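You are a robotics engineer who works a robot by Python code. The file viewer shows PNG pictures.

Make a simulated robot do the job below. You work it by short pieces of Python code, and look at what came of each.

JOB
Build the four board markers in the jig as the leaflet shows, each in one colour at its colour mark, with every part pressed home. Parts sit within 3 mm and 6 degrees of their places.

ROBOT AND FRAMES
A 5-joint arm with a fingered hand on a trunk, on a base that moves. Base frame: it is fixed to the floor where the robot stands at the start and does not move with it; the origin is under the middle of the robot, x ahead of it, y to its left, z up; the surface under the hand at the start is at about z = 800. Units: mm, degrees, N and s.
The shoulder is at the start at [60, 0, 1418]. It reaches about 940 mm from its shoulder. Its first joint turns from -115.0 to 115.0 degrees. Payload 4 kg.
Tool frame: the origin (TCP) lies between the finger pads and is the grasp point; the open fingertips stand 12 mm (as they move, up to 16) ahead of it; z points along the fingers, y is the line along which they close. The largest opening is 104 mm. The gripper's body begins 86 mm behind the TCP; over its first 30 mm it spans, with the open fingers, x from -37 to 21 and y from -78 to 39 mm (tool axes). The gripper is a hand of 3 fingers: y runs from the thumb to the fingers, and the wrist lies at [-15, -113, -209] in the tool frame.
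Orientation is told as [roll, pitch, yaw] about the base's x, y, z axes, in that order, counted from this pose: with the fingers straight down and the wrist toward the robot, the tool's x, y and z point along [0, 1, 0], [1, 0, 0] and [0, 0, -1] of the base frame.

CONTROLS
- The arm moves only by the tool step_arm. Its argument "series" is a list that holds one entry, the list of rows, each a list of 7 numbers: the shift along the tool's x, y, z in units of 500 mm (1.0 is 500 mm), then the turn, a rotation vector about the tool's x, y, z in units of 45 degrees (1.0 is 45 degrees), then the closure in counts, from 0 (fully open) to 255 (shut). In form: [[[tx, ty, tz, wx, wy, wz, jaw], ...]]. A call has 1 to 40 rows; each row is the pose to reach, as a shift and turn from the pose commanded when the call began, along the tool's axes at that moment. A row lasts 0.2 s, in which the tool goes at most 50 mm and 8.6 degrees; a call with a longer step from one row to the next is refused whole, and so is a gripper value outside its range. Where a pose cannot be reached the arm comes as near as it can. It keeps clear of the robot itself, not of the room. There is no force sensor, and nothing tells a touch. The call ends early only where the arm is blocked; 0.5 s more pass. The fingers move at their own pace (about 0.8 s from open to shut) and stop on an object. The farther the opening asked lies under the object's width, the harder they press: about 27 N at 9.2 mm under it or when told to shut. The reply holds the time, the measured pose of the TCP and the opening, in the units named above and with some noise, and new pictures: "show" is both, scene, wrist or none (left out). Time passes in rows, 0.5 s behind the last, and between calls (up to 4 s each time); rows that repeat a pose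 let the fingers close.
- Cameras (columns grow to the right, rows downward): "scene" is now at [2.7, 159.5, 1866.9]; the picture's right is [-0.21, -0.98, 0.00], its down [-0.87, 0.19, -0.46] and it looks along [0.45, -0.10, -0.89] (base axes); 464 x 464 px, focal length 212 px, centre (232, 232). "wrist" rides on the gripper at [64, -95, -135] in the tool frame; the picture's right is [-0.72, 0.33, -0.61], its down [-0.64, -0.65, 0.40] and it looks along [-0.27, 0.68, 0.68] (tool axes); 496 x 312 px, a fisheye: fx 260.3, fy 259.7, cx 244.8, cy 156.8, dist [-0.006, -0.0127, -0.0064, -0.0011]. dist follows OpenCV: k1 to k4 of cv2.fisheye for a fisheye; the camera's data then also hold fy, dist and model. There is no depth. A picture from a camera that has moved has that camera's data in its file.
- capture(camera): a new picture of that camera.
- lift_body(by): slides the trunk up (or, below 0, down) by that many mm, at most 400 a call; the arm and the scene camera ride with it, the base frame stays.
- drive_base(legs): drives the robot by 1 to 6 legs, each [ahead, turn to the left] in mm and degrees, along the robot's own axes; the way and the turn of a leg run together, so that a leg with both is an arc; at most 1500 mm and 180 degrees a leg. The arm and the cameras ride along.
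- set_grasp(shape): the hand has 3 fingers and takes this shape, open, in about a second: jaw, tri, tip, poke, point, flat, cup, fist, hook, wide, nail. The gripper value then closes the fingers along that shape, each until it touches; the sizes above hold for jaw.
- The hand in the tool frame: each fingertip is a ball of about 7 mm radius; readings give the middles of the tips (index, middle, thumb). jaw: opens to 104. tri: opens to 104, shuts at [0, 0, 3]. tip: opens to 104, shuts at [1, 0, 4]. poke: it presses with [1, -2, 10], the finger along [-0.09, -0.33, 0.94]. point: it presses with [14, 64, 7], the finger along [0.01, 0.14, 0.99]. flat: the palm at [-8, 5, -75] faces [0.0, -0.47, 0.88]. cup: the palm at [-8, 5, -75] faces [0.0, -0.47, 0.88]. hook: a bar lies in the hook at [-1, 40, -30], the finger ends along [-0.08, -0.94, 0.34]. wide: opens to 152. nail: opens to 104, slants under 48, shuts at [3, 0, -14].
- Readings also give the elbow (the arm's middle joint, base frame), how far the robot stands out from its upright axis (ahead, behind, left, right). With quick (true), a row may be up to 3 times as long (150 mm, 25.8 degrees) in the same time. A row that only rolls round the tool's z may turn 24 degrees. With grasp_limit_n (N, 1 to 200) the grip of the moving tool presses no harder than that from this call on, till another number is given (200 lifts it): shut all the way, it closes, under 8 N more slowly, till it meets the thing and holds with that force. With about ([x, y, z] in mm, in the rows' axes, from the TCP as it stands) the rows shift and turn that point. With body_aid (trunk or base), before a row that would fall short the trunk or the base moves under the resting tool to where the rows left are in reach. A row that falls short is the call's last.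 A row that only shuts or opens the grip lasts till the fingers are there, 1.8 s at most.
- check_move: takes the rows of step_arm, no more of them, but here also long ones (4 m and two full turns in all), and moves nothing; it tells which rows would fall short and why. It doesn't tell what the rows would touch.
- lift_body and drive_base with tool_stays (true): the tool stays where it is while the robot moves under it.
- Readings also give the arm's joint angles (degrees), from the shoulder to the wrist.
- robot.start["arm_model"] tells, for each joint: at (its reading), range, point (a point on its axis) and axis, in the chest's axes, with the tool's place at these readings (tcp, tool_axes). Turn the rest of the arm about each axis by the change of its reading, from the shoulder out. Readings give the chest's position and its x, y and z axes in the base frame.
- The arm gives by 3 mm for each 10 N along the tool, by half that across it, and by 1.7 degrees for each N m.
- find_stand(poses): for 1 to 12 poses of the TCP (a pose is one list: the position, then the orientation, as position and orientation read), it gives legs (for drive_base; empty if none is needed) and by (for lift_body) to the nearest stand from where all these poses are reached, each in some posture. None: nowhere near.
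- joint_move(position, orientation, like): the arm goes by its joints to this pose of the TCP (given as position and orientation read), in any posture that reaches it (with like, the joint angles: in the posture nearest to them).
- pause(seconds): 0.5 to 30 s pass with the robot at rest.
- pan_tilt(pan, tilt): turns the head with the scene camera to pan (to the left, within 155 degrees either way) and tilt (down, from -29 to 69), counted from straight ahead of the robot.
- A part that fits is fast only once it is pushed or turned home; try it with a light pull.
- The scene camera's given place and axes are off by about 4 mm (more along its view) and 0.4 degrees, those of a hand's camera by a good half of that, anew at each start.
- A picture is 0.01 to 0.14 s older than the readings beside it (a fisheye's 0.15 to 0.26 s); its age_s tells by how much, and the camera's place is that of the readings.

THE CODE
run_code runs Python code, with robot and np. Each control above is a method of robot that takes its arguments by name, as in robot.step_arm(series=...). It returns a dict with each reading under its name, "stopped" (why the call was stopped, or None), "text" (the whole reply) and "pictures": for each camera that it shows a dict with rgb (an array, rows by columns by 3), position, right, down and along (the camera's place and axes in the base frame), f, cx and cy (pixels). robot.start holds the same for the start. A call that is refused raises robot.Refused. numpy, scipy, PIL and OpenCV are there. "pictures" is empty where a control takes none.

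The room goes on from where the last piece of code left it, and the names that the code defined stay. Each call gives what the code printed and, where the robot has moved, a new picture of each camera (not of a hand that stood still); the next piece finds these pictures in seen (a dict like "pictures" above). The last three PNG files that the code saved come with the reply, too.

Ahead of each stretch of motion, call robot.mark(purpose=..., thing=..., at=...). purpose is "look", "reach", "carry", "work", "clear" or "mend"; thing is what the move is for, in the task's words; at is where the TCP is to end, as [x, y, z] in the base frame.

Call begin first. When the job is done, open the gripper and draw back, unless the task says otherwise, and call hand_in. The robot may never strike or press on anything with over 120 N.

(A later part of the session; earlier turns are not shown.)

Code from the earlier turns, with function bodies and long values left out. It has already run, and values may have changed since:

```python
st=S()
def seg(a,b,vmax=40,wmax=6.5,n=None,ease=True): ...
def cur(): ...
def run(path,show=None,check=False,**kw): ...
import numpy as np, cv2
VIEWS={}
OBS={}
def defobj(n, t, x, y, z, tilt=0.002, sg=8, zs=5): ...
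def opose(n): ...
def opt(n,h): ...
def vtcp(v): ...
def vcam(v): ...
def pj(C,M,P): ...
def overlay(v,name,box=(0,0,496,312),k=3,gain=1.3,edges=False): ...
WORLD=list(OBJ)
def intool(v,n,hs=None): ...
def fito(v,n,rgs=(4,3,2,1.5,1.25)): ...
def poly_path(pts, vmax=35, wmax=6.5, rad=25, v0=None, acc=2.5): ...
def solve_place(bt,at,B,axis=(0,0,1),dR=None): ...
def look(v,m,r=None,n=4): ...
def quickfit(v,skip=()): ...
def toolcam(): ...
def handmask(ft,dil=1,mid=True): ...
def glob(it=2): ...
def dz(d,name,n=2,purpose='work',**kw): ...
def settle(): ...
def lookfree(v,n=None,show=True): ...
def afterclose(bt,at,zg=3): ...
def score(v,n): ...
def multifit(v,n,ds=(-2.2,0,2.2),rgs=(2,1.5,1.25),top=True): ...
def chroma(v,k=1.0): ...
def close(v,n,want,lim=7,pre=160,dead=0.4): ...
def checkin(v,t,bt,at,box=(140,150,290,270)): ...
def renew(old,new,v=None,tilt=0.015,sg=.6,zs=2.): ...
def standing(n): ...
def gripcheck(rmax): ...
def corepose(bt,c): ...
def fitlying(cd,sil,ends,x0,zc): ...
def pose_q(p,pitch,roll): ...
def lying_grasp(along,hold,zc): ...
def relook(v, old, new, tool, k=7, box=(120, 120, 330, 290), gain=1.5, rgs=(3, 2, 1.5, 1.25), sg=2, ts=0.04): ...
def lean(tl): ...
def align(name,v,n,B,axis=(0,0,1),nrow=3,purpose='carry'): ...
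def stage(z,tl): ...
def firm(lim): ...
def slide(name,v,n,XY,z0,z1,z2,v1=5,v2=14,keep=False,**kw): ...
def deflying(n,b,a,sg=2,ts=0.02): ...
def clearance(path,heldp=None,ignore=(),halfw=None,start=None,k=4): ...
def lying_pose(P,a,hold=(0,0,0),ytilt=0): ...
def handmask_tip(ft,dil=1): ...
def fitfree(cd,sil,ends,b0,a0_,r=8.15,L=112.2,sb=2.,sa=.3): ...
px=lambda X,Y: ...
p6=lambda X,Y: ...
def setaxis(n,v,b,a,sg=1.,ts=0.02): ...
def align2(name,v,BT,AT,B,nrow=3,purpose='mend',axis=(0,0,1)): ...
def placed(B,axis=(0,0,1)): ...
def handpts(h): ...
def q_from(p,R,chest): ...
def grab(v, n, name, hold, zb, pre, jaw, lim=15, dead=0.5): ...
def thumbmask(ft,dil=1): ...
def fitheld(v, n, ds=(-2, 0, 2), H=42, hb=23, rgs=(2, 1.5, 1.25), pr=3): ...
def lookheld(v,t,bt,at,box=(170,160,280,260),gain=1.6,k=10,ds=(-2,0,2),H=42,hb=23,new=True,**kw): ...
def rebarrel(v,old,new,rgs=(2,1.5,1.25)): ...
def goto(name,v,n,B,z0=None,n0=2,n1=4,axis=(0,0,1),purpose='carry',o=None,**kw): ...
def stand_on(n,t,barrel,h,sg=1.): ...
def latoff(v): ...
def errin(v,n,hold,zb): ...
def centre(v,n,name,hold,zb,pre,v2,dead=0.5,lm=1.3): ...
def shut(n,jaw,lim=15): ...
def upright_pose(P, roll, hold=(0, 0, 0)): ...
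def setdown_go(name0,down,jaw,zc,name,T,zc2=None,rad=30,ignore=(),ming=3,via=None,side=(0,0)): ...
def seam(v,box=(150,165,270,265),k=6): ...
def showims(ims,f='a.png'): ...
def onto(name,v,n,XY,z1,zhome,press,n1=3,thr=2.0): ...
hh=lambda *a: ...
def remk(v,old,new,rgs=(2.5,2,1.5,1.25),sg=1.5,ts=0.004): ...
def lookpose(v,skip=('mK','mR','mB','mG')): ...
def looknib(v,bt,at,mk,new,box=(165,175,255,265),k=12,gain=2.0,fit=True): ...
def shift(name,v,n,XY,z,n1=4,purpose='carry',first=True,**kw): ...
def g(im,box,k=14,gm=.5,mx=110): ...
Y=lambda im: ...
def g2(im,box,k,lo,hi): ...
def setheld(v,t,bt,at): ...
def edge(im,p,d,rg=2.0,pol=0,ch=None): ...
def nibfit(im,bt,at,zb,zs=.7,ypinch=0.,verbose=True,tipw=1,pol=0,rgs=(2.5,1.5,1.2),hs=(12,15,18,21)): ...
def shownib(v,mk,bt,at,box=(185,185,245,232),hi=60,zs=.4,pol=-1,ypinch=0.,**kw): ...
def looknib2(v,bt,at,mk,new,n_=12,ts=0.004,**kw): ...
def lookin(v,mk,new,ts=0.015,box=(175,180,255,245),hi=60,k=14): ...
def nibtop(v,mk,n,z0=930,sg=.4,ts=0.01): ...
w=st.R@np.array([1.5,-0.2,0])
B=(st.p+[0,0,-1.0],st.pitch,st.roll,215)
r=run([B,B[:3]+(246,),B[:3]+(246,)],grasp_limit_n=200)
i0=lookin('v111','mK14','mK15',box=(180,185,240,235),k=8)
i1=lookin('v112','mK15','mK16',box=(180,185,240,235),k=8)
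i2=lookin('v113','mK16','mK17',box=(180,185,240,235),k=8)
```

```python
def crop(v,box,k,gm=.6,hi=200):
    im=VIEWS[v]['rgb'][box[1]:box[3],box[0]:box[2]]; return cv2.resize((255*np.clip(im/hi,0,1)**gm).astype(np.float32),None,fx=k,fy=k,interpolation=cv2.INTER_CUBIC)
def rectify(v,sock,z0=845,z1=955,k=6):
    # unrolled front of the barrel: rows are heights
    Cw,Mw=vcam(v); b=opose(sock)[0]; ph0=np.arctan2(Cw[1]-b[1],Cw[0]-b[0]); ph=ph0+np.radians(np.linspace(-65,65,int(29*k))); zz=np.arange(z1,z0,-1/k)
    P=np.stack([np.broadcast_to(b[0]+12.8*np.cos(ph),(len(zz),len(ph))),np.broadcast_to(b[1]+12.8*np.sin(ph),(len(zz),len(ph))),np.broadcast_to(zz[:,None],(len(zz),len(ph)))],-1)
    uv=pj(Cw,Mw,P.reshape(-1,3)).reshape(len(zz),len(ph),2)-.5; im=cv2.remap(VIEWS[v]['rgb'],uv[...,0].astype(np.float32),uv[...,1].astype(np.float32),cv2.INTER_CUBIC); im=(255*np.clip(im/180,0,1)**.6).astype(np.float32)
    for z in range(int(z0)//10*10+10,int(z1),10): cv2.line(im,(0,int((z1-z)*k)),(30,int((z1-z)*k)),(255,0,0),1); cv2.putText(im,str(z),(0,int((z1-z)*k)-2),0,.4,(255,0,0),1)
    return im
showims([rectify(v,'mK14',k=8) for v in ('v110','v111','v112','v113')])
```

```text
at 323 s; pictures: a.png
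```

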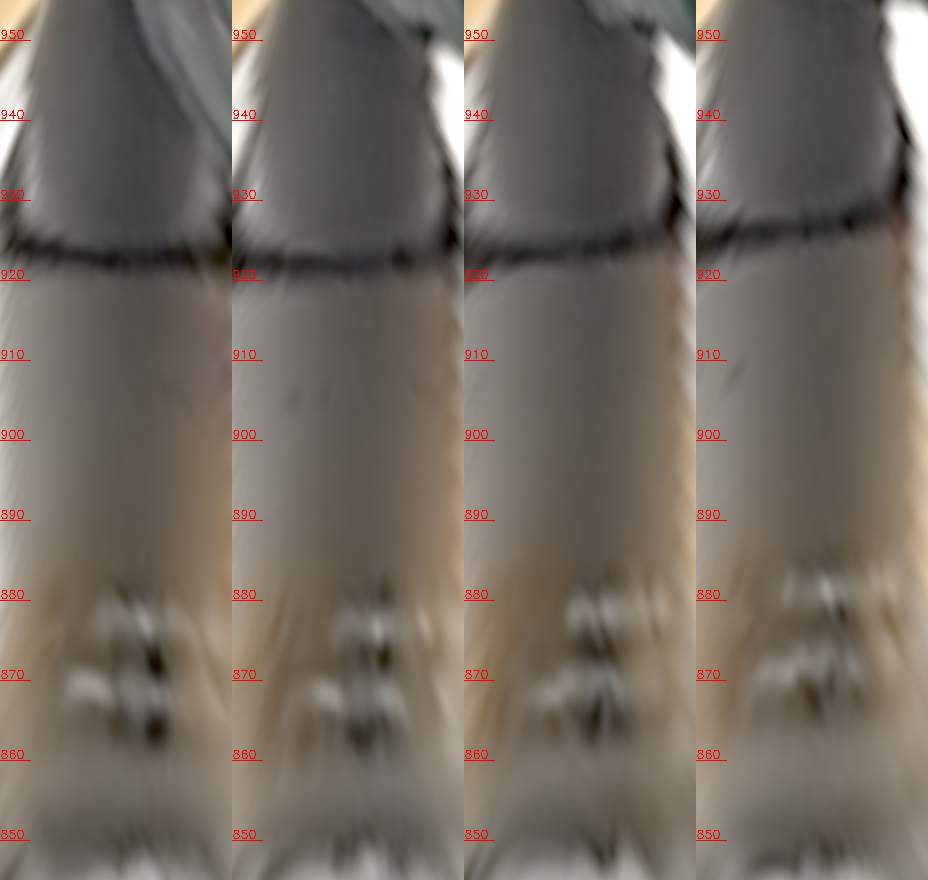

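```python
def addnib(n,mk):
    b=opose(mk)[0]; defobj(n,'nib',b[0],b[1],930.2,tilt=0.003,sg=1.,zs=1.); WORLD.append(n)
WORLD[WORLD.index('mK17')]='mK14'; addnib('jnK3','mK14')
HN=(0.5,-0.3,3.3); ZN=32.2
def nibtarget(n,off=(1.0,1.3,1.8),roll=-7):
    p,pi,ro=upright_pose(opt(n,29),roll,HN); return (p-np.array(off),pi,ro,205)
T=nibtarget('nB')
setdown_go('black nib',3.5,205,995,'blue nib',T,zc2=930,rad=[15,45],ignore=('nB','jnK3'),ming=1.5,side=(-1.2,-0.5))
lookfree('v114','nB',False); overlay('v114','a.png',(185,165,275,255),10,1.8); print(errin('v114','nB',HN,ZN)[0],latoff('v114')[0])
```

```text
gaps [('mK14', 7.0, 'hand0', [417.0, 98.0, 965.0]), ('hnB', 12.8, 'hand7', [566.0, -16.0, 840.0]), ('mR', 21.5, 'hand16', [566.0, -16.0, 840.0]), ('mB', 34.1, 'hand15', [566.0, -16.0, 840.0])]
12
{'time_s': 323.9, 'position': [418.2, 98.8, 962.2], 'orientation': [-3.0, -0.5, 14.7], 'width': 7.5, 'joint angles': [-11.0, 64.9, 0.0, 118.0, 0.0, -40.5, -4.9], 'chest position': [-89.7, -0.1, 1417.5], 'stopped': None}
  err [1.5 1.9 1. ] [ 0.3 -0.  -0.3]
{'time_s': 325.1, 'position': [417.9, 98.0, 964.6], 'orientation': [-3.0, -0.5, 14.7], 'width': 19.5, 'joint angles': [-10.9, 64.7, 0.0, 118.2, 0.0, -40.5, -5.0], 'chest position': [-89.6, -0.1, 1417.5], 'stopped': None}
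  err [1.2 1.1 2.4] [ 0.3 -0.  -0.3]
{'time_s': 327.8, 'position': [567.1, -17.4, 839.3], 'orientation': [-4.2, 0.1, 2.7], 'width': 21.5, 'joint angles': [2.7, 90.7, 0.0, 71.5, 0.0, -19.4, -6.9], 'chest position': [-89.5, -0.0, 1417.5], 'stopped': None}
  err [2.4 0.4 0.5] [ 0.   0.1 -0.1]
settled 328.3 [567.1, -17.4, 839.6] [-4.2, 0.0, 2.7] 21.5 [[0.5, 17.8, 4.1], [-8.6, -3.6, -47.6], [-0.2, -17.7, 3.0]]
{'v114': 0.18}
v114 dpose [-0.48, -0.02, 0.52] [ 0.01 -0.09 -0.05] offs [2.01 0.32 1.84]
nB in tool: axis at z=0 [ 1.27 -1.26] base [ 3.63 -1.33 32.19] tilt [-4.19  0.11]
[ 1.01491096 -0.96852484 -0.00824326] 0.387697010235404
at 328 s; pictures: scene, wrist, a.png
```

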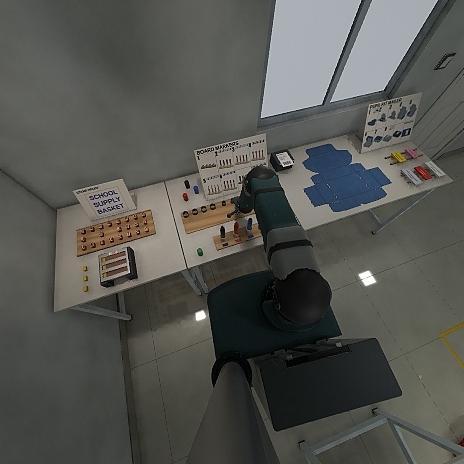

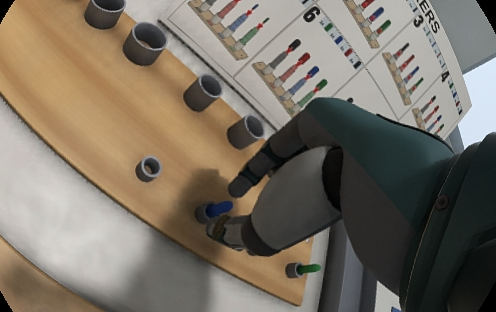

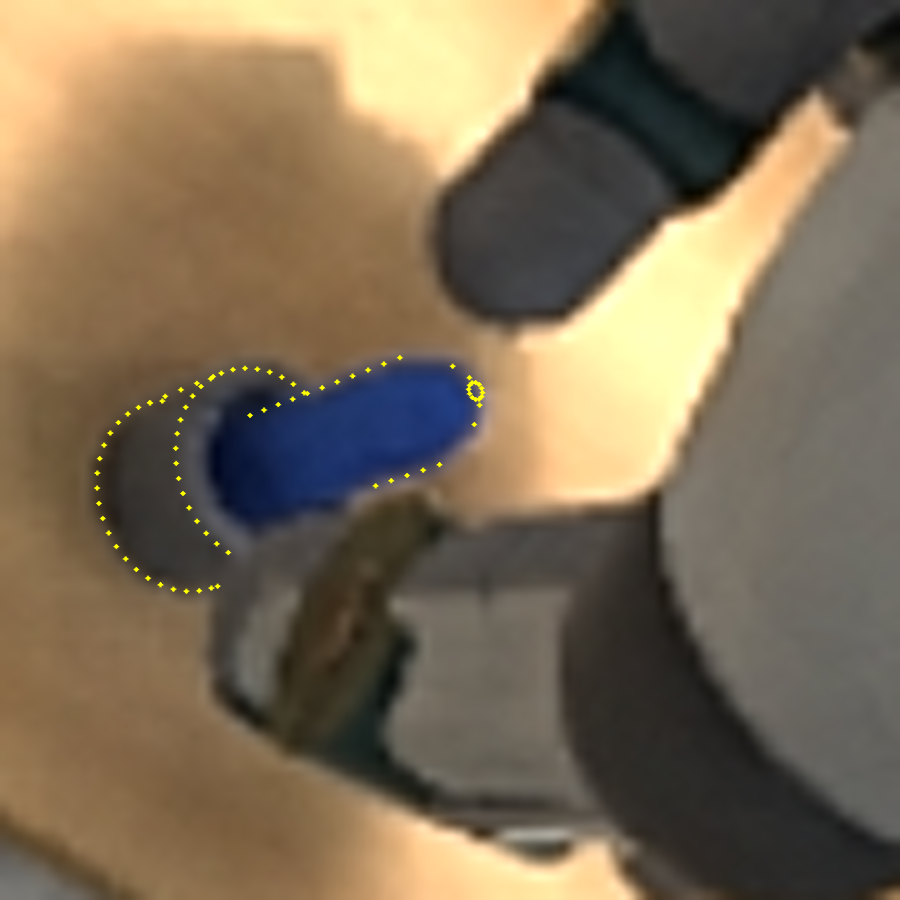

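```python
d,bt,at=centre('v114','nB','blue nib',HN,ZN,218,'v115',dead=0.4,lm=0.8)
if abs(d[0])<0.6 and abs(d[1])<1.0 and abs(d[2])<1.5:
    r=shut('nB',245,200); look('v116',handmask(st.last['fingertips'])); showims([crop('v115',(190,180,250,235),12),crop('v116',(190,180,250,235),12)])
```

```text
err [ 1.01 -0.97  0.  ] lat 0.39 shift [ 0.73 -0.99  0.02]
{'time_s': 329.2, 'position': [564.2, -16.4, 839.9], 'orientation': [-4.0, -0.1, 2.7], 'width': 15.6, 'joint angles': [2.6, 90.6, 0.0, 71.9, 0.0, -19.8, -6.8], 'chest position': [-89.6, -0.2, 1417.5], 'stopped': None}
  err [0.6 0.7 1.2] [ 0.2 -0.1 -0.1]
settled 329.7 [564.2, -16.4, 840.2] [-4.0, -0.1, 2.7] 11.9 [[1.1, 9.1, 3.0], [-9.4, -2.8, -54.7], [-0.3, -8.9, 2.0]]
{'v115': 0.17}
v115 dpose [0.85, -0.17, 0.11] [-0.03 -0.03 -0.07] offs [1.92 1.15 1.76]
err now [-0.55  0.08 -0.05]
{'time_s': 330.8, 'position': [564.5, -16.3, 839.9], 'orientation': [-4.0, -0.1, 2.6], 'width': 8.7, 'joint angles': [2.6, 90.6, 0.0, 71.9, 0.0, -19.8, -6.8], 'chest position': [-89.4, -0.1, 1417.5], 'stopped': None}
  err [0.9 0.8 1.2] [ 0.2 -0.1 -0.2]
settled 331.3 [565.1, -15.5, 842.2] [-4.0, -0.1, 2.7] 8.1 [[1.6, 8.3, 3.6], [-9.0, -2.3, -58.5], [1.1, -8.3, 1.5]]
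at 331 s; pictures: scene, wrist, a.png
```

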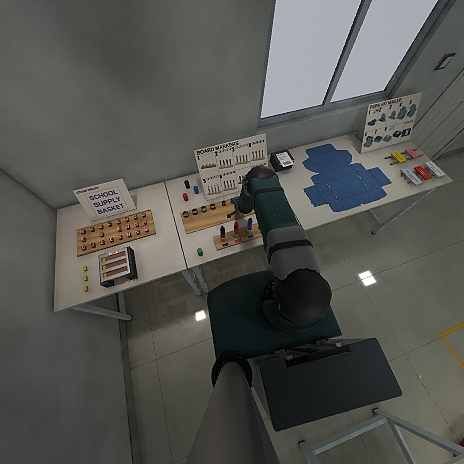

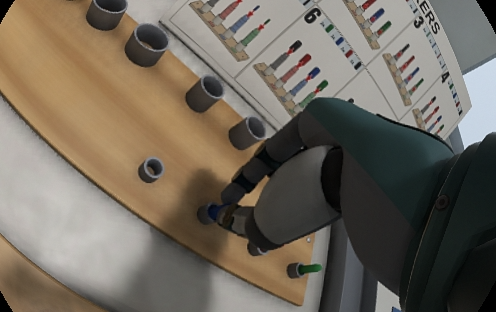

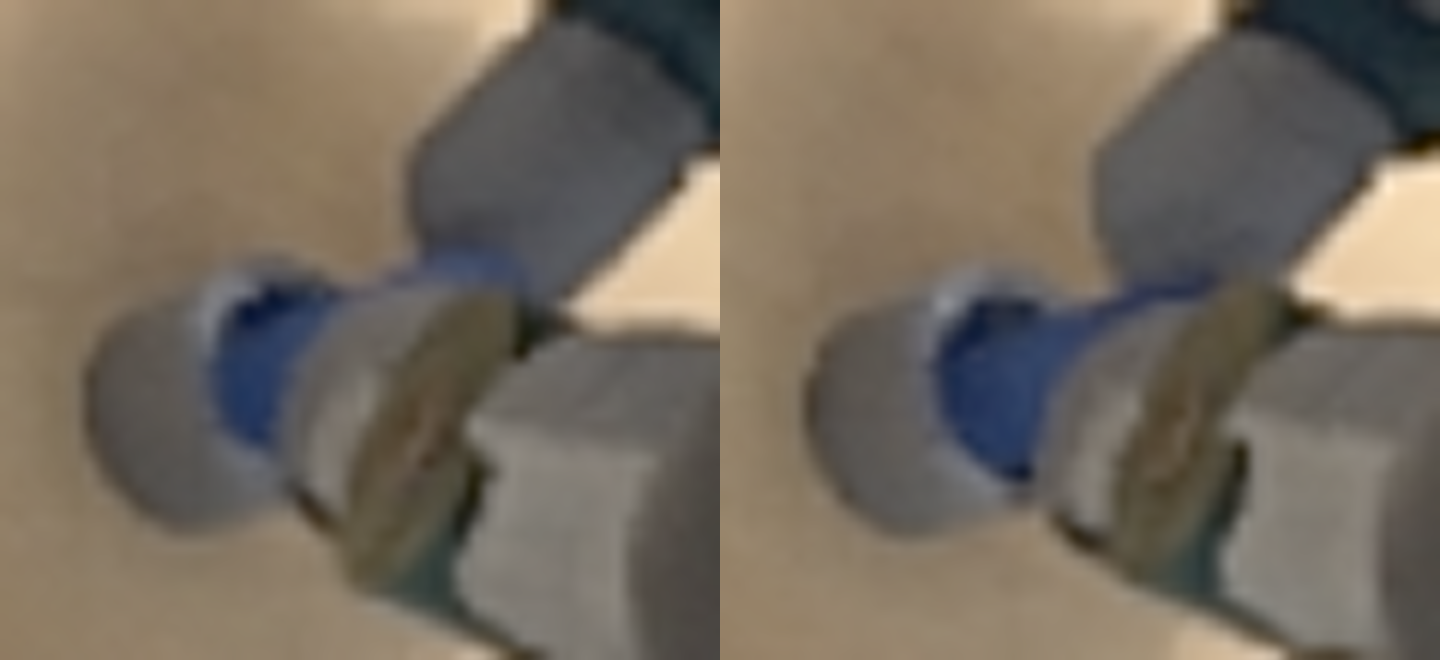

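```python
robot.mark(purpose='mend',thing='blue nib',at=st.p.tolist())
T=(st.p+st.R@np.array([-0.7,0,0]),st.pitch,st.roll,205)
run([(st.p,st.pitch,st.roll,215),T,T],grasp_limit_n=7); lookfree('v117',None,False)
def renib(v,old,new):
    b=opose(old)[0]; defobj(new,'nib',b[0],b[1],'zb',tilt=0.004,sg=1.2); V=VIEWS[v]; V['objs'].append(new); WORLD.append(new)
    if old in WORLD: WORLD.remove(old)
    if old in V['objs']: V['objs'].remove(old); OBS[v]=[g for g in OBS[v] if g['o']!=old]
    fr=V['free']; V['free']=thumbmask(st.last['fingertips']); chroma(v,1.); fito(v,new,(2.5,2,1.5,1.25)); chroma(v,.5); overlay(v,'a.png',(185,175,255,245),13,1.8); V['free']=fr
renib('v117','nB','nB2'); print(errin('v117','nB2',HN,ZN)[0],latoff('v117')[0])
```

```text
{'time_s': 333.0, 'position': [565.0, -17.4, 840.2], 'orientation': [-4.0, -0.1, 2.6], 'width': 19.9, 'joint angles': [2.7, 90.6, 0.0, 71.9, 0.0, -19.8, -6.9], 'chest position': [-89.6, -0.1, 1417.5], 'stopped': None}
  err [1.3 0.4 1.5] [ 0.2 -0.1 -0.2]
settled 333.5 [565.0, -17.4, 840.2] [-4.0, -0.1, 2.6] 20.2 [[-0.2, 17.5, 4.3], [-8.5, -3.7, -47.0], [-0.1, -18.2, 2.5]]
{'v117': 0.18}
v117 dpose [0.08, 0.41, -0.03] [-0.03 -0.04 -0.01] offs [1.61 0.88 1.54]
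nB2 [564.9 -16.6 808.2] [0. 0.] 0.24 0.2
[ 0.06043497 -0.04554997 -0.26395733] 0.9269669022186091
at 333 s; pictures: scene, wrist, a.png
```

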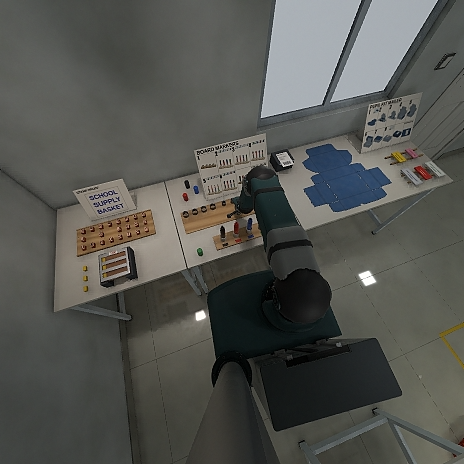

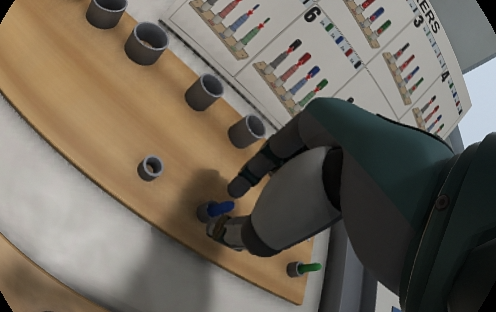

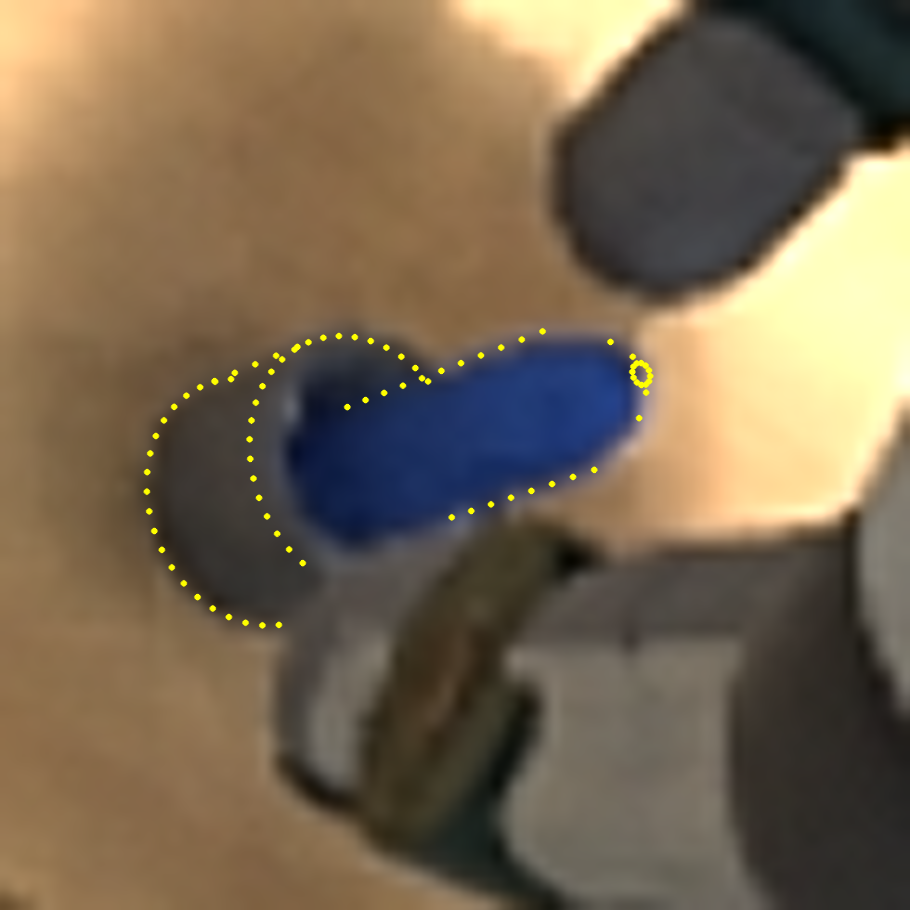

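```python
d,bt,at=errin('v117','nB2',HN,ZN)
r=run([(st.p,st.pitch,st.roll,246)]*3,grasp_limit_n=7); WORLD.remove('nB2'); settle(); look('v118',handmask(st.last['fingertips']))
def mark_nib(v,bt,at,box=(190,180,250,235),k=12,hi=200):
    im=crop(v,box,k,hi=hi); C,M=toolcam(); d=C-bt; d-=at*(d@at); s=np.cross(at,d); s/=np.linalg.norm(s)
    for h in np.arange(0,31,2.):
        for sg in (-1,1): u=pj(C,M,bt+at*h+sg*3.9*s)[0]; cv2.circle(im,tuple(int(t) for t in (u-box[:2])*k),2,(255,255,0),-1)
    return im
showims([mark_nib('v117',bt,at),mark_nib('v118',bt,at)])
```

```text
{'time_s': 335.0, 'position': [565.1, -17.4, 840.2], 'orientation': [-4.0, -0.1, 2.6], 'width': 5.3, 'joint angles': [2.7, 90.6, 0.0, 71.9, 0.0, -19.8, -6.9], 'chest position': [-89.5, -0.1, 1417.5], 'stopped': None}
  err [1.4 0.4 1.5] [ 0.2 -0.1 -0.2]
settled 335.5 [565.2, -17.3, 840.3] [-4.0, -0.1, 2.6] 3.4 [[0.6, 7.7, 4.2], [-9.1, -3.1, -55.0], [0.4, -11.6, 2.8]]
at 336 s; pictures: scene, wrist, a.png
```

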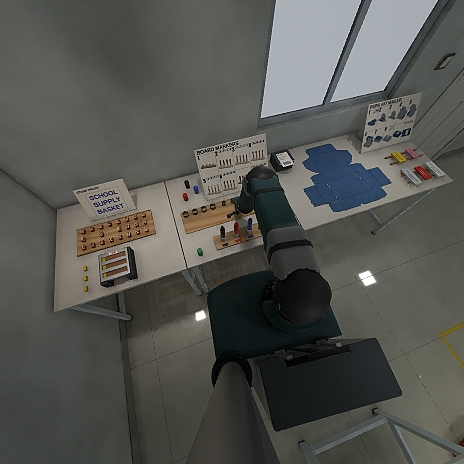

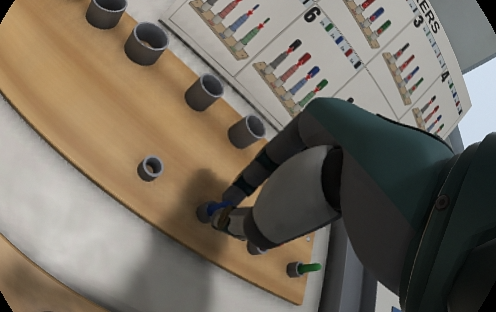

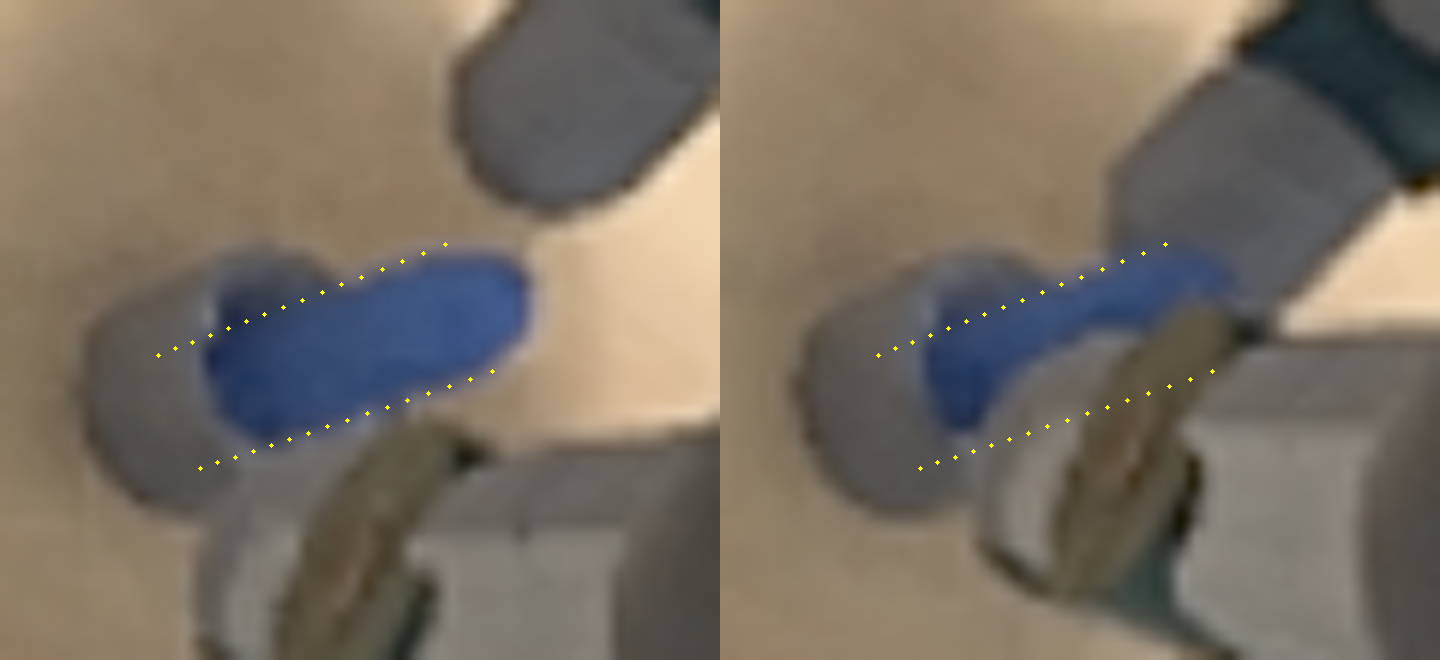

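```python
def carrynib(name,bt,at,mk,z=962,off=(1.2,1.3,1.7),top=990):
    M_=opt(mk,136.4); p,pi,ro=solve_place(bt,at,np.r_[M_[:2],z]); tgt=p-np.array(off); j=st.jaw; p0=st.p.copy(); zt_=top+bt[2]
    first=poly_path([cur(),(p0+[0,0,14],st.pitch,st.roll,j)],vmax=8,acc=1e-3)
    first=[(p0+[0,0,h],st.pitch,st.roll,j) for h in (2,7,15)]
    pts=[first[-1],(np.r_[p0[:2],zt_-35],st.pitch,st.roll,j),(np.r_[tgt[:2],zt_],pi,ro,j),(tgt,pi,ro,j)]
    path=first+poly_path(pts,vmax=35,rad=[55,12],acc=3.5); g=clearance(path[2:],(bt,at,36,4),halfw=3,start=path[1],ignore=[n for n in WORLD if n[:2]=='hn'])
    if g<5: raise Exception('too near')
    robot.mark(purpose='carry',thing=name,at=tgt.tolist()); return run(path)
carrynib('blue nib',bt,at,'mB'); settle(); o=looknib2('v119',bt,at,'mB','mB2',pol=0,hi=160,box=(175,185,245,232),ypinch=-0.3,zs=.3)
```

```text
gaps [('mB', 11.3, 'part', [436.0, -52.0, 992.0]), ('mR', 25.2, 'hand16', [564.0, -18.0, 850.0]), ('mB', 38.4, 'hand15', [564.0, -18.0, 850.0]), ('mK14', 41.4, 'hand16', [564.0, -18.0, 850.0])]
{'time_s': 339.0, 'position': [436.0, -52.7, 993.3], 'orientation': [-4.0, -0.1, -2.6], 'width': 5.2, 'joint angles': [7.6, 59.5, 0.0, 119.6, 0.0, -36.4, -6.4], 'chest position': [-89.8, -0.2, 1417.5], 'stopped': None}
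  err [-0.1 -0.9  1. ] [ 0.   0.  -0.2]
settled 339.5 [436.2, -52.6, 993.3] [-4.0, -0.1, -2.6] 3.9 [[0.6, 7.7, 4.2], [-8.6, -3.3, -51.5], [0.4, -11.6, 2.8]]
{'v119': 0.21}
v119 dpose [0.14, 0.43, 0.36] [ 0.03 -0.02 -0.08] offs [0.15 0.64 2.26]
mB2 [436.2 -50.8 812.6] [-0.1 -0. ] 0.39 0.35
mB2 top [436.04 -50.84 948.99]
res [-1.   0.9  0.   0.2  0.1 -1.1 -0.  -0.1  0.1 -0.2  0.2  0.1  0.1 -0.1] base [ 3.24 -2.05 32.01] tilt [-3.7  3.1] pinch [ 1.37 -0.5 ]
nib end [434.34 -49.94 962.44] world tilt [ 3.  -0.1] err [-1.69  0.9  13.45]
at 340 s; pictures: scene, wrist, a.png
```

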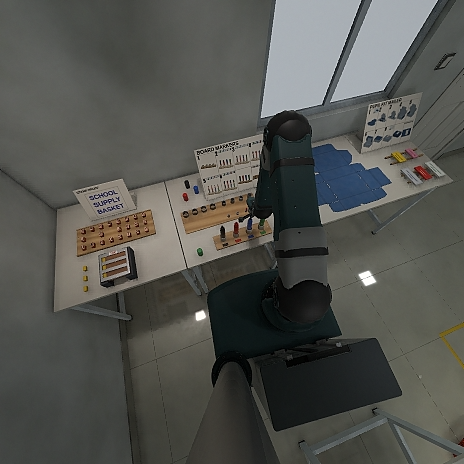

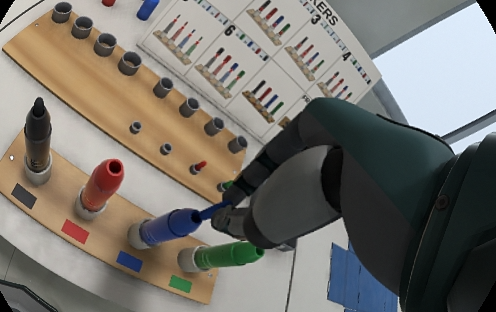

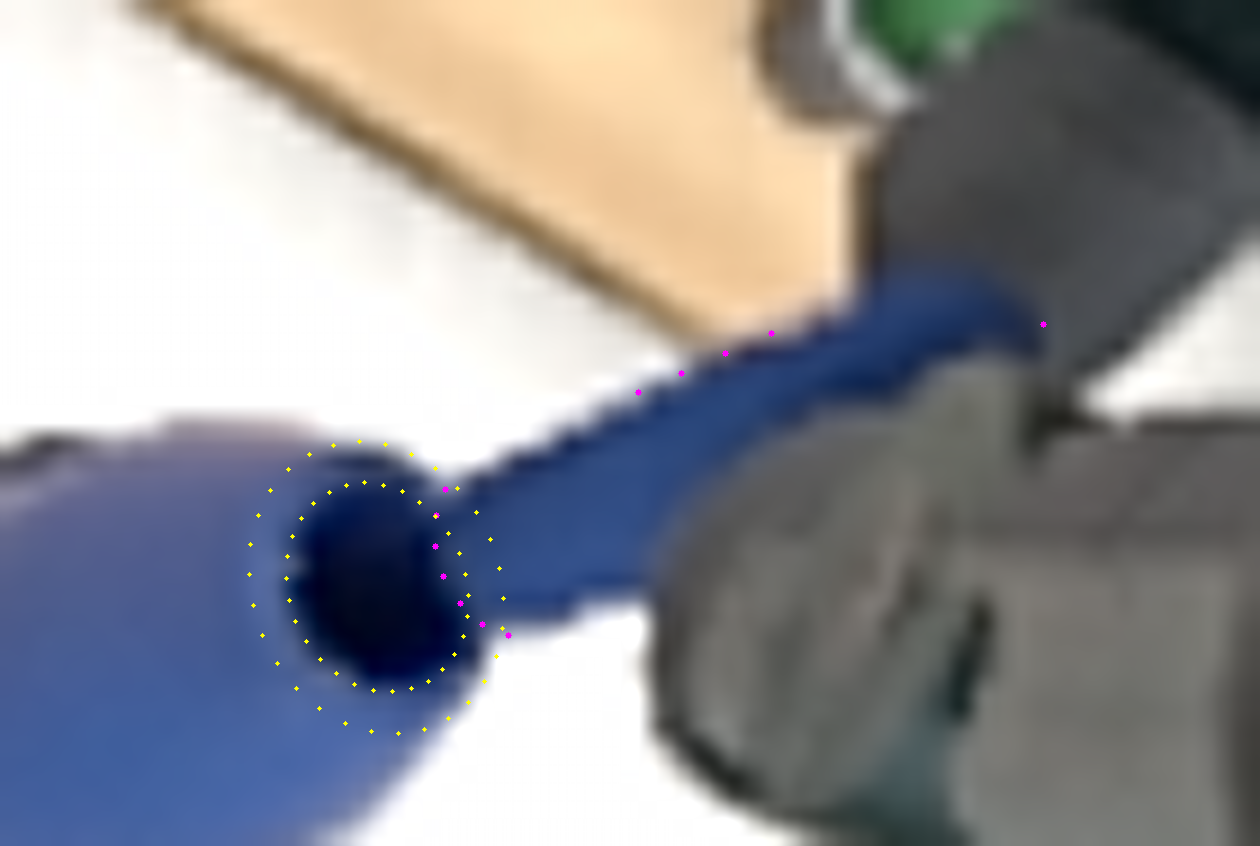

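```python
bt,at=o; M_=opt('mB2',136.4)
shift('blue nib','v119','Hv119',M_-[0.5,0,0],951.5,n1=4,first=False); settle(); o=looknib2('v120',bt,at,'mB2','mB3',pol=-1,hi=160,box=(180,185,245,232),ypinch=-0.4,zs=.3)
```

```text
corr [ 1.19 -0.9   0.  ]
{'time_s': 340.8, 'position': [438.5, -52.4, 982.1], 'orientation': [-3.9, 0.0, -2.6], 'width': 5.0, 'joint angles': [7.7, 61.6, 0.0, 117.9, 0.0, -36.8, -6.5], 'chest position': [-89.6, -0.1, 1417.5], 'stopped': None}
  err [1.2 0.3 0.7] [ 0.1  0.1 -0.1]
settled 341.3 [438.4, -52.4, 982.1] [-3.9, 0.0, -2.6] 4.6 [[0.6, 7.7, 4.2], [-8.8, -2.4, -53.3], [0.4, -11.6, 2.8]]
{'v120': 0.24}
v120 dpose [-0.07, -0.79, 0.62] [-0.04 -0.03 -0.09] offs [1.29 0.21 1.55]
mB3 [436.2 -50.6 812.6] [-0.1 -0. ] 0.38 0.34
mB3 top [436.06 -50.66 948.99]
res [ 0.1  0.4 -0.4 -0.   0.  -0.2  0.2 -0.2 -0.1  0.1  0.1  0.1  0.1 -0.2] base [ 3.21 -2.81 32.1 ] tilt [-2.4  4.3] pinch [ 2.02 -0.63]
nib end [435.91 -51.32 950.7 ] world tilt [4.3 1.3] err [-0.16 -0.66  1.7 ]
at 341 s; pictures: scene, wrist, a.png
```

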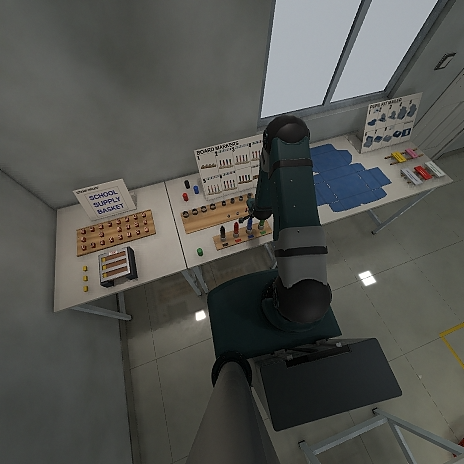

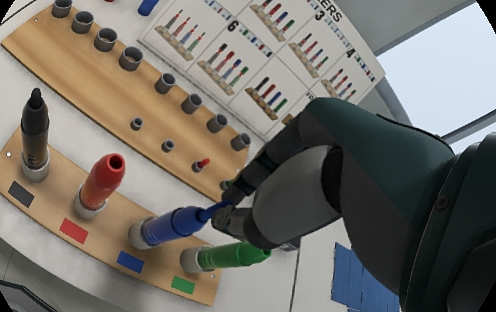

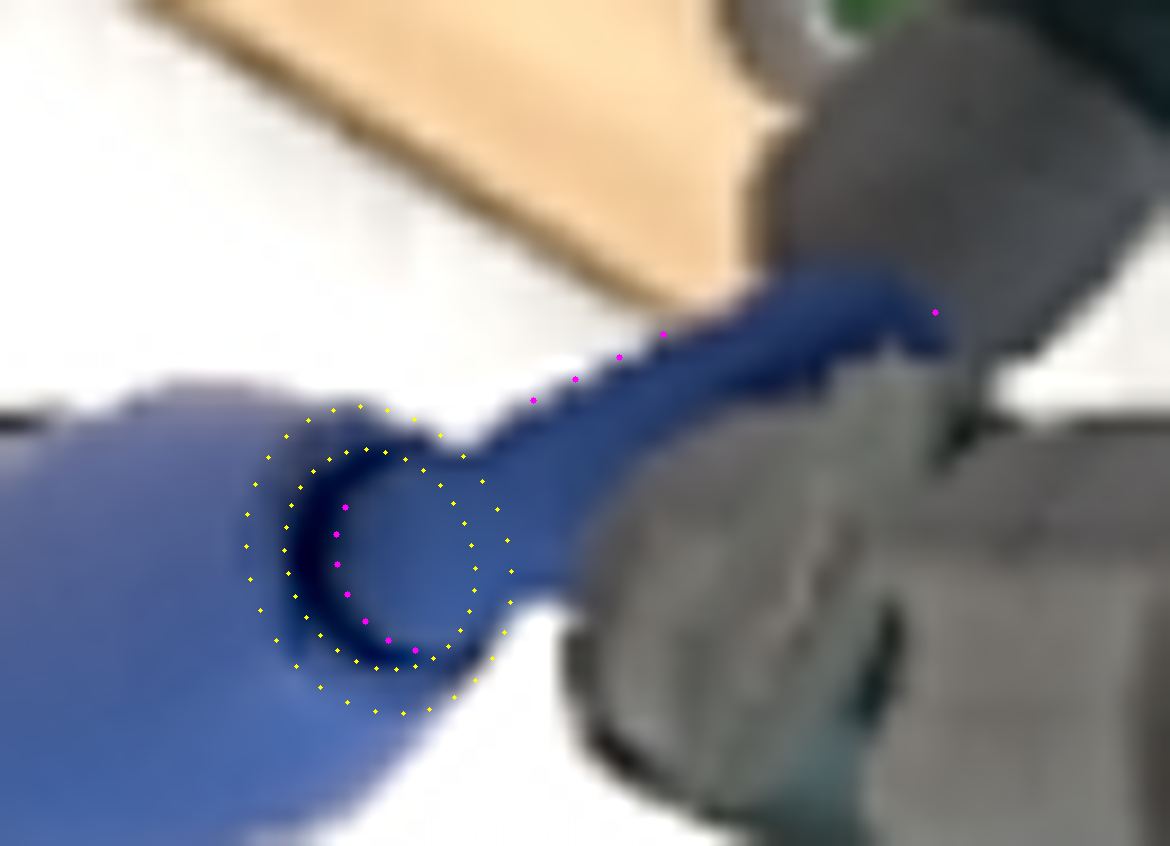

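```python
bt,at=o
B=(st.p+[0.1,0.4,-4.3],st.pitch,st.roll,st.jaw); robot.mark(purpose='work',thing='blue nib',at=B[0].tolist()); run(seg(cur(),B,n=2,ease=False)); settle()
i1=lookin('v121','mB3','mB4',box=(188,188,243,230),hi=160,k=13); showims([crop('v120',(188,188,243,230),13,.7,160),i1])
```

```text
{'time_s': 342.1, 'position': [438.3, -51.1, 977.2], 'orientation': [-3.8, -0.2, -2.6], 'width': 3.4, 'joint angles': [7.6, 62.5, 0.0, 117.4, 0.0, -37.2, -6.4], 'chest position': [-89.5, -0.1, 1417.5], 'stopped': None}
  err [0.9 1.2 0.1] [ 0.2 -0.1 -0.1]
settled 342.6 [438.1, -51.2, 977.3] [-3.8, -0.2, -2.6] 5.1 [[0.6, 7.7, 4.2], [-9.4, -2.9, -51.2], [0.4, -11.6, 2.8]]
{'v121': 0.23}
v121 dpose [0.04, -0.45, 0.67] [-0.04 -0.03 -0.05] offs [0.35 0.98 0.57]
mB4 [436.2 -50.5 812.6] [-0.1 -0.1] 0.66 0.59
mB4 top [435.99 -50.63 948.99]
tcp [437.8 -51.3 977.7]
at 343 s; pictures: scene, wrist, a.png
```

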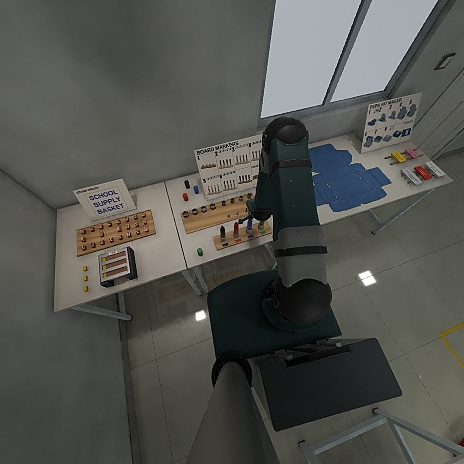

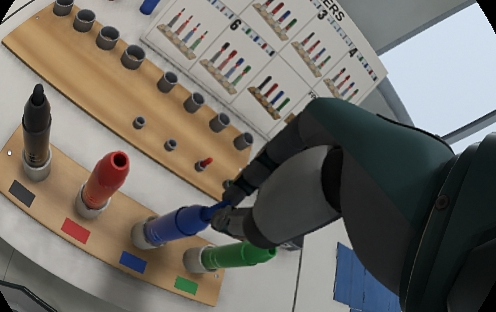

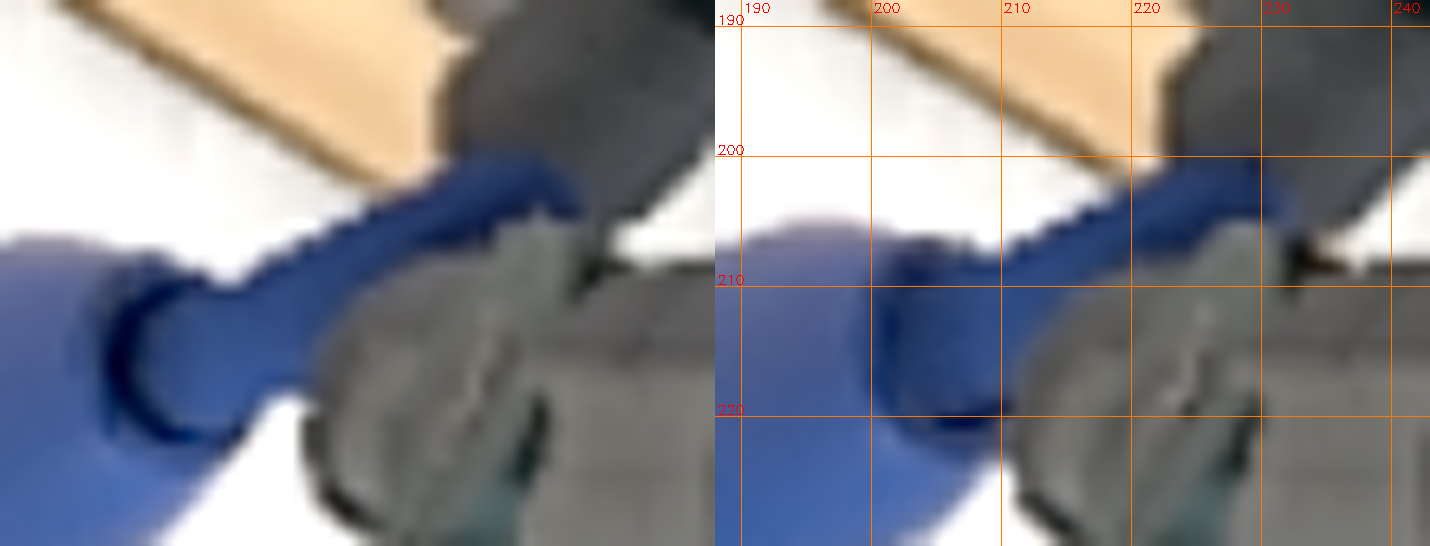

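```python
def nibhome(name,v0,mk,vs,dxy,ztcp=965,press=8.5):
    z0=vtcp(v0)[0][2]; B=(st.p+[dxy[0],dxy[1],ztcp-z0],st.pitch,st.roll,st.jaw); robot.mark(purpose='work',thing=name,at=(B[0]-[0,0,press]).tolist())
    run(seg(cur(),B,n=4)); r=run(seg(cur(),(B[0]-[0,0,press],)+B[1:],n=3),grasp_limit_n=12); print(r['fingertips']); settle()
    look(vs[0],handmask(st.last['fingertips'])); quickfit(vs[0],[m for m in WORLD if m[0]=='m']); print('tcp',vtcp(vs[0])[0].round(1))
    dz(press+1,name,n=3); settle(); look(vs[1],handmask(st.last['fingertips'])); quickfit(vs[1],[m for m in WORLD if m[0]=='m']); print('tcp',vtcp(vs[1])[0].round(1))
    showims([rectify(v,mk,k=7) for v in (v0,*vs)],'b.png'); showims([crop(v,(180,185,245,240),11) for v in vs])
nibhome('blue nib','v121','mB4',('v122','v123'),(-0.8,0.2))
```

```text
{'time_s': 343.9, 'position': [437.6, -51.6, 966.5], 'orientation': [-3.8, -0.2, -2.6], 'width': 3.7, 'joint angles': [7.6, 64.5, 0.0, 116.3, 0.0, -38.1, -6.4], 'chest position': [-89.6, -0.1, 1417.5], 'stopped': None}
  err [1.  0.5 2.1] [ 0.2 -0.1 -0.1]
{'time_s': 344.9, 'position': [436.4, -51.8, 959.1], 'orientation': [-3.8, -0.3, -2.6], 'width': 4.6, 'joint angles': [7.6, 65.8, 0.0, 115.2, 0.0, -38.5, -6.4], 'chest position': [-89.9, -0.2, 1417.5], 'stopped': None}
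  err [-0.2  0.3  3.2] [ 0.2 -0.2 -0.1]
[[0.6, 7.7, 4.2], [-8.9, -3.0, -53.1], [-0.4, -10.2, 2.9]]
settled 345.4 [436.4, -51.8, 958.9] [-3.8, -0.3, -2.6] 3.1 [[1.0, 7.4, 4.3], [-8.2, -3.0, -54.5], [-0.4, -10.2, 2.9]]
{'v122': 0.23}
v122 dpose [-0.09, -0.32, -0.08] [-0.04  0.07 -0.05] offs [0.96 0.87 2.67]
tcp [437.6 -51.2 958.6]
{'time_s': 346.7, 'position': [436.3, -52.2, 966.3], 'orientation': [-3.8, -0.2, -2.6], 'width': 4.5, 'joint angles': [7.6, 64.4, 0.0, 116.3, 0.0, -38.0, -6.4], 'chest position': [-89.6, -0.2, 1417.5], 'stopped': None}
  err [-0.3 -0.1  0.9] [ 0.2 -0.1 -0.1]
[[1.0, 7.4, 4.3], [-8.4, -3.2, -50.1], [-0.5, -8.5, 1.7]]
settled 347.2 [436.6, -52.3, 966.5] [-3.8, -0.2, -2.6] 1.8 [[1.3, 6.6, 4.6], [-8.2, -4.4, -51.6], [-0.6, -7.7, 2.1]]
{'v123': 0.22}
v123 dpose [0.3, 0.29, 0.11] [ 0.    0.07 -0.04] offs [0.82 0.44 1.17]
tcp [437.4 -51.7 966.6]
at 347 s; pictures: scene, wrist, b.png, a.png
```

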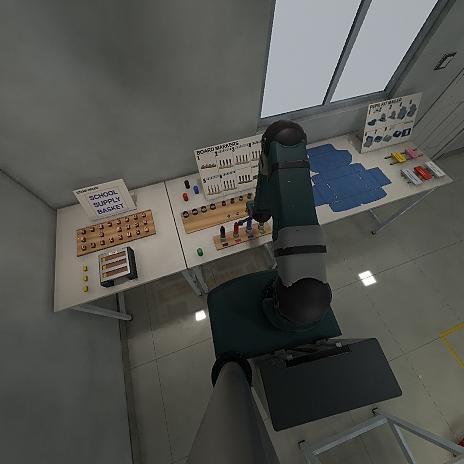

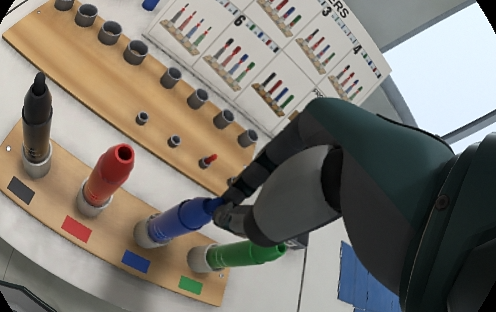

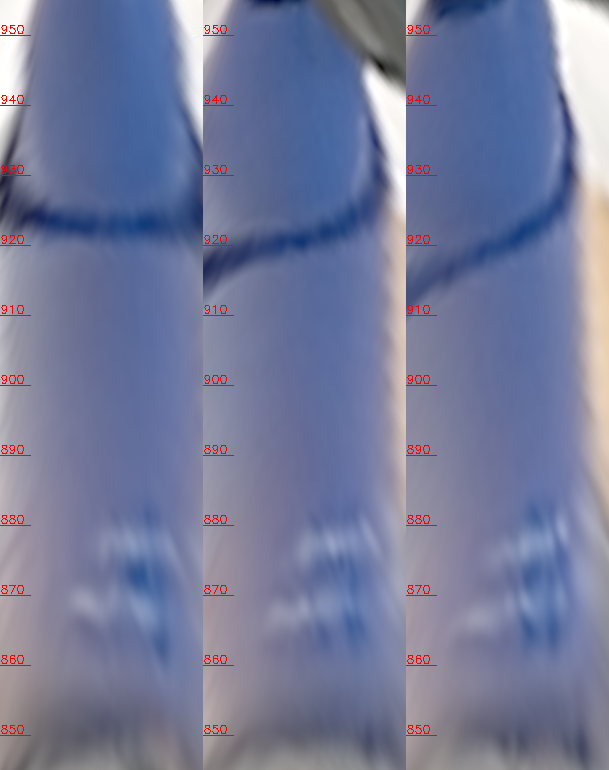

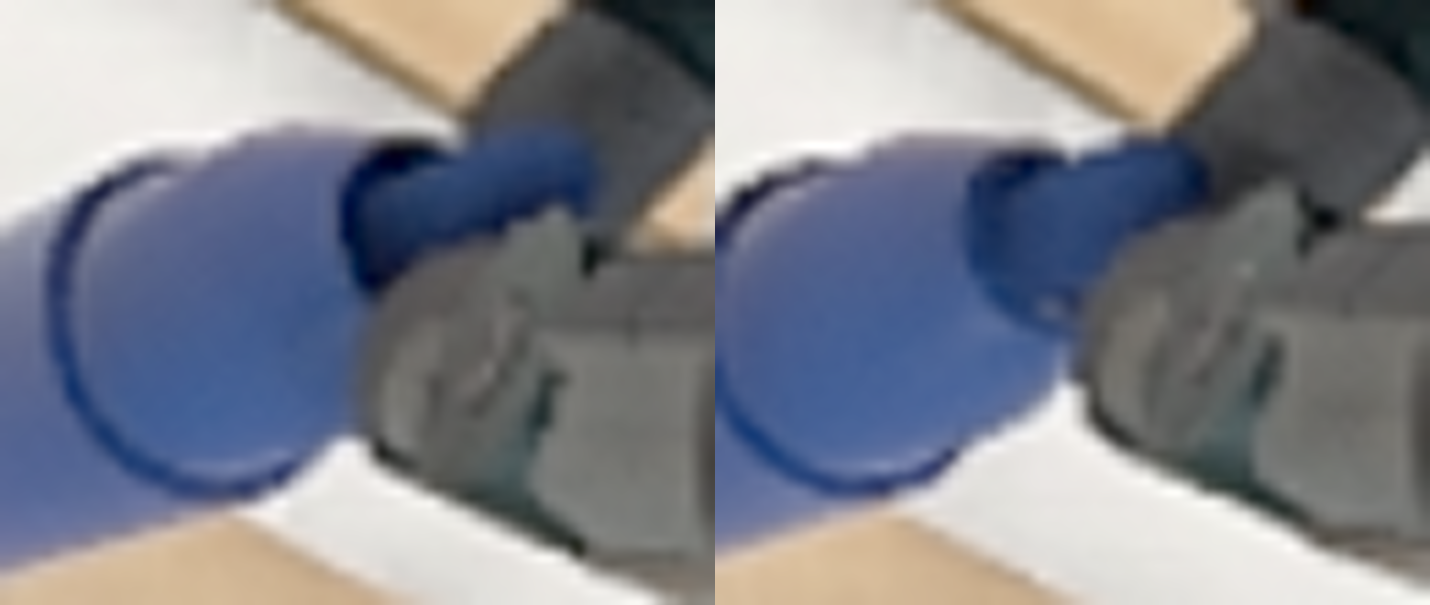

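```python
M_=opt('mB4',136.4); p,R=vtcp('v123'); want=np.r_[M_[:2],959.8]-R@np.array([0.3,-0.2,3.3]); w=want-p; print(w)
B=(st.p+w,st.pitch,st.roll,205); robot.mark(purpose='mend',thing='blue nib',at=B[0].tolist())
run([(st.p,st.pitch,st.roll,215),B,B]); settle(); i1=lookin('v124','mB4','mB5',ts=0.004); nibtop('v124','mB5','jnB',931); intool('v124','jnB')
```

```text
[-1.25551377  0.93686622 -3.48565902]
{'time_s': 348.6, 'position': [435.8, -52.1, 962.7], 'orientation': [-3.8, -0.2, -2.6], 'width': 21.0, 'joint angles': [7.6, 64.9, 0.0, 116.1, 0.0, -38.3, -6.4], 'chest position': [-89.5, -0.2, 1417.5], 'stopped': None}
  err [ 0.4 -0.9  0.8] [ 0.2 -0.1 -0.2]
settled 349.1 [435.8, -52.1, 962.9] [-3.8, -0.2, -2.6] 21.1 [[-0.3, 16.9, 3.8], [-8.6, -3.2, -46.7], [0.0, -17.6, 3.0]]
{'v124': 0.21}
v124 dpose [0.14, -0.07, 0.05] [-0.02  0.02 -0.01] offs [ 0.96 -0.09  1.54]
mB5 [436.4 -50.8 812.6] [ 0. -0.] 0.38 0.32
mB5 top [436.42 -50.91 948.99]
tcp [436.3 -51.3 963.5]
[(14.0, 930.8), (13.2, 931.2), (9.0, 933.4), (3.4, 928.0)]
jnB [436.4 -50.9 930.8] [0. 0.] 0.34 0.31
jnB in tool: axis at z=0 [0.35 0.09] base [ 2.46  0.   32.63] tilt [-3.71  0.15]
at 349 s; pictures: scene, wrist, a.png
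```

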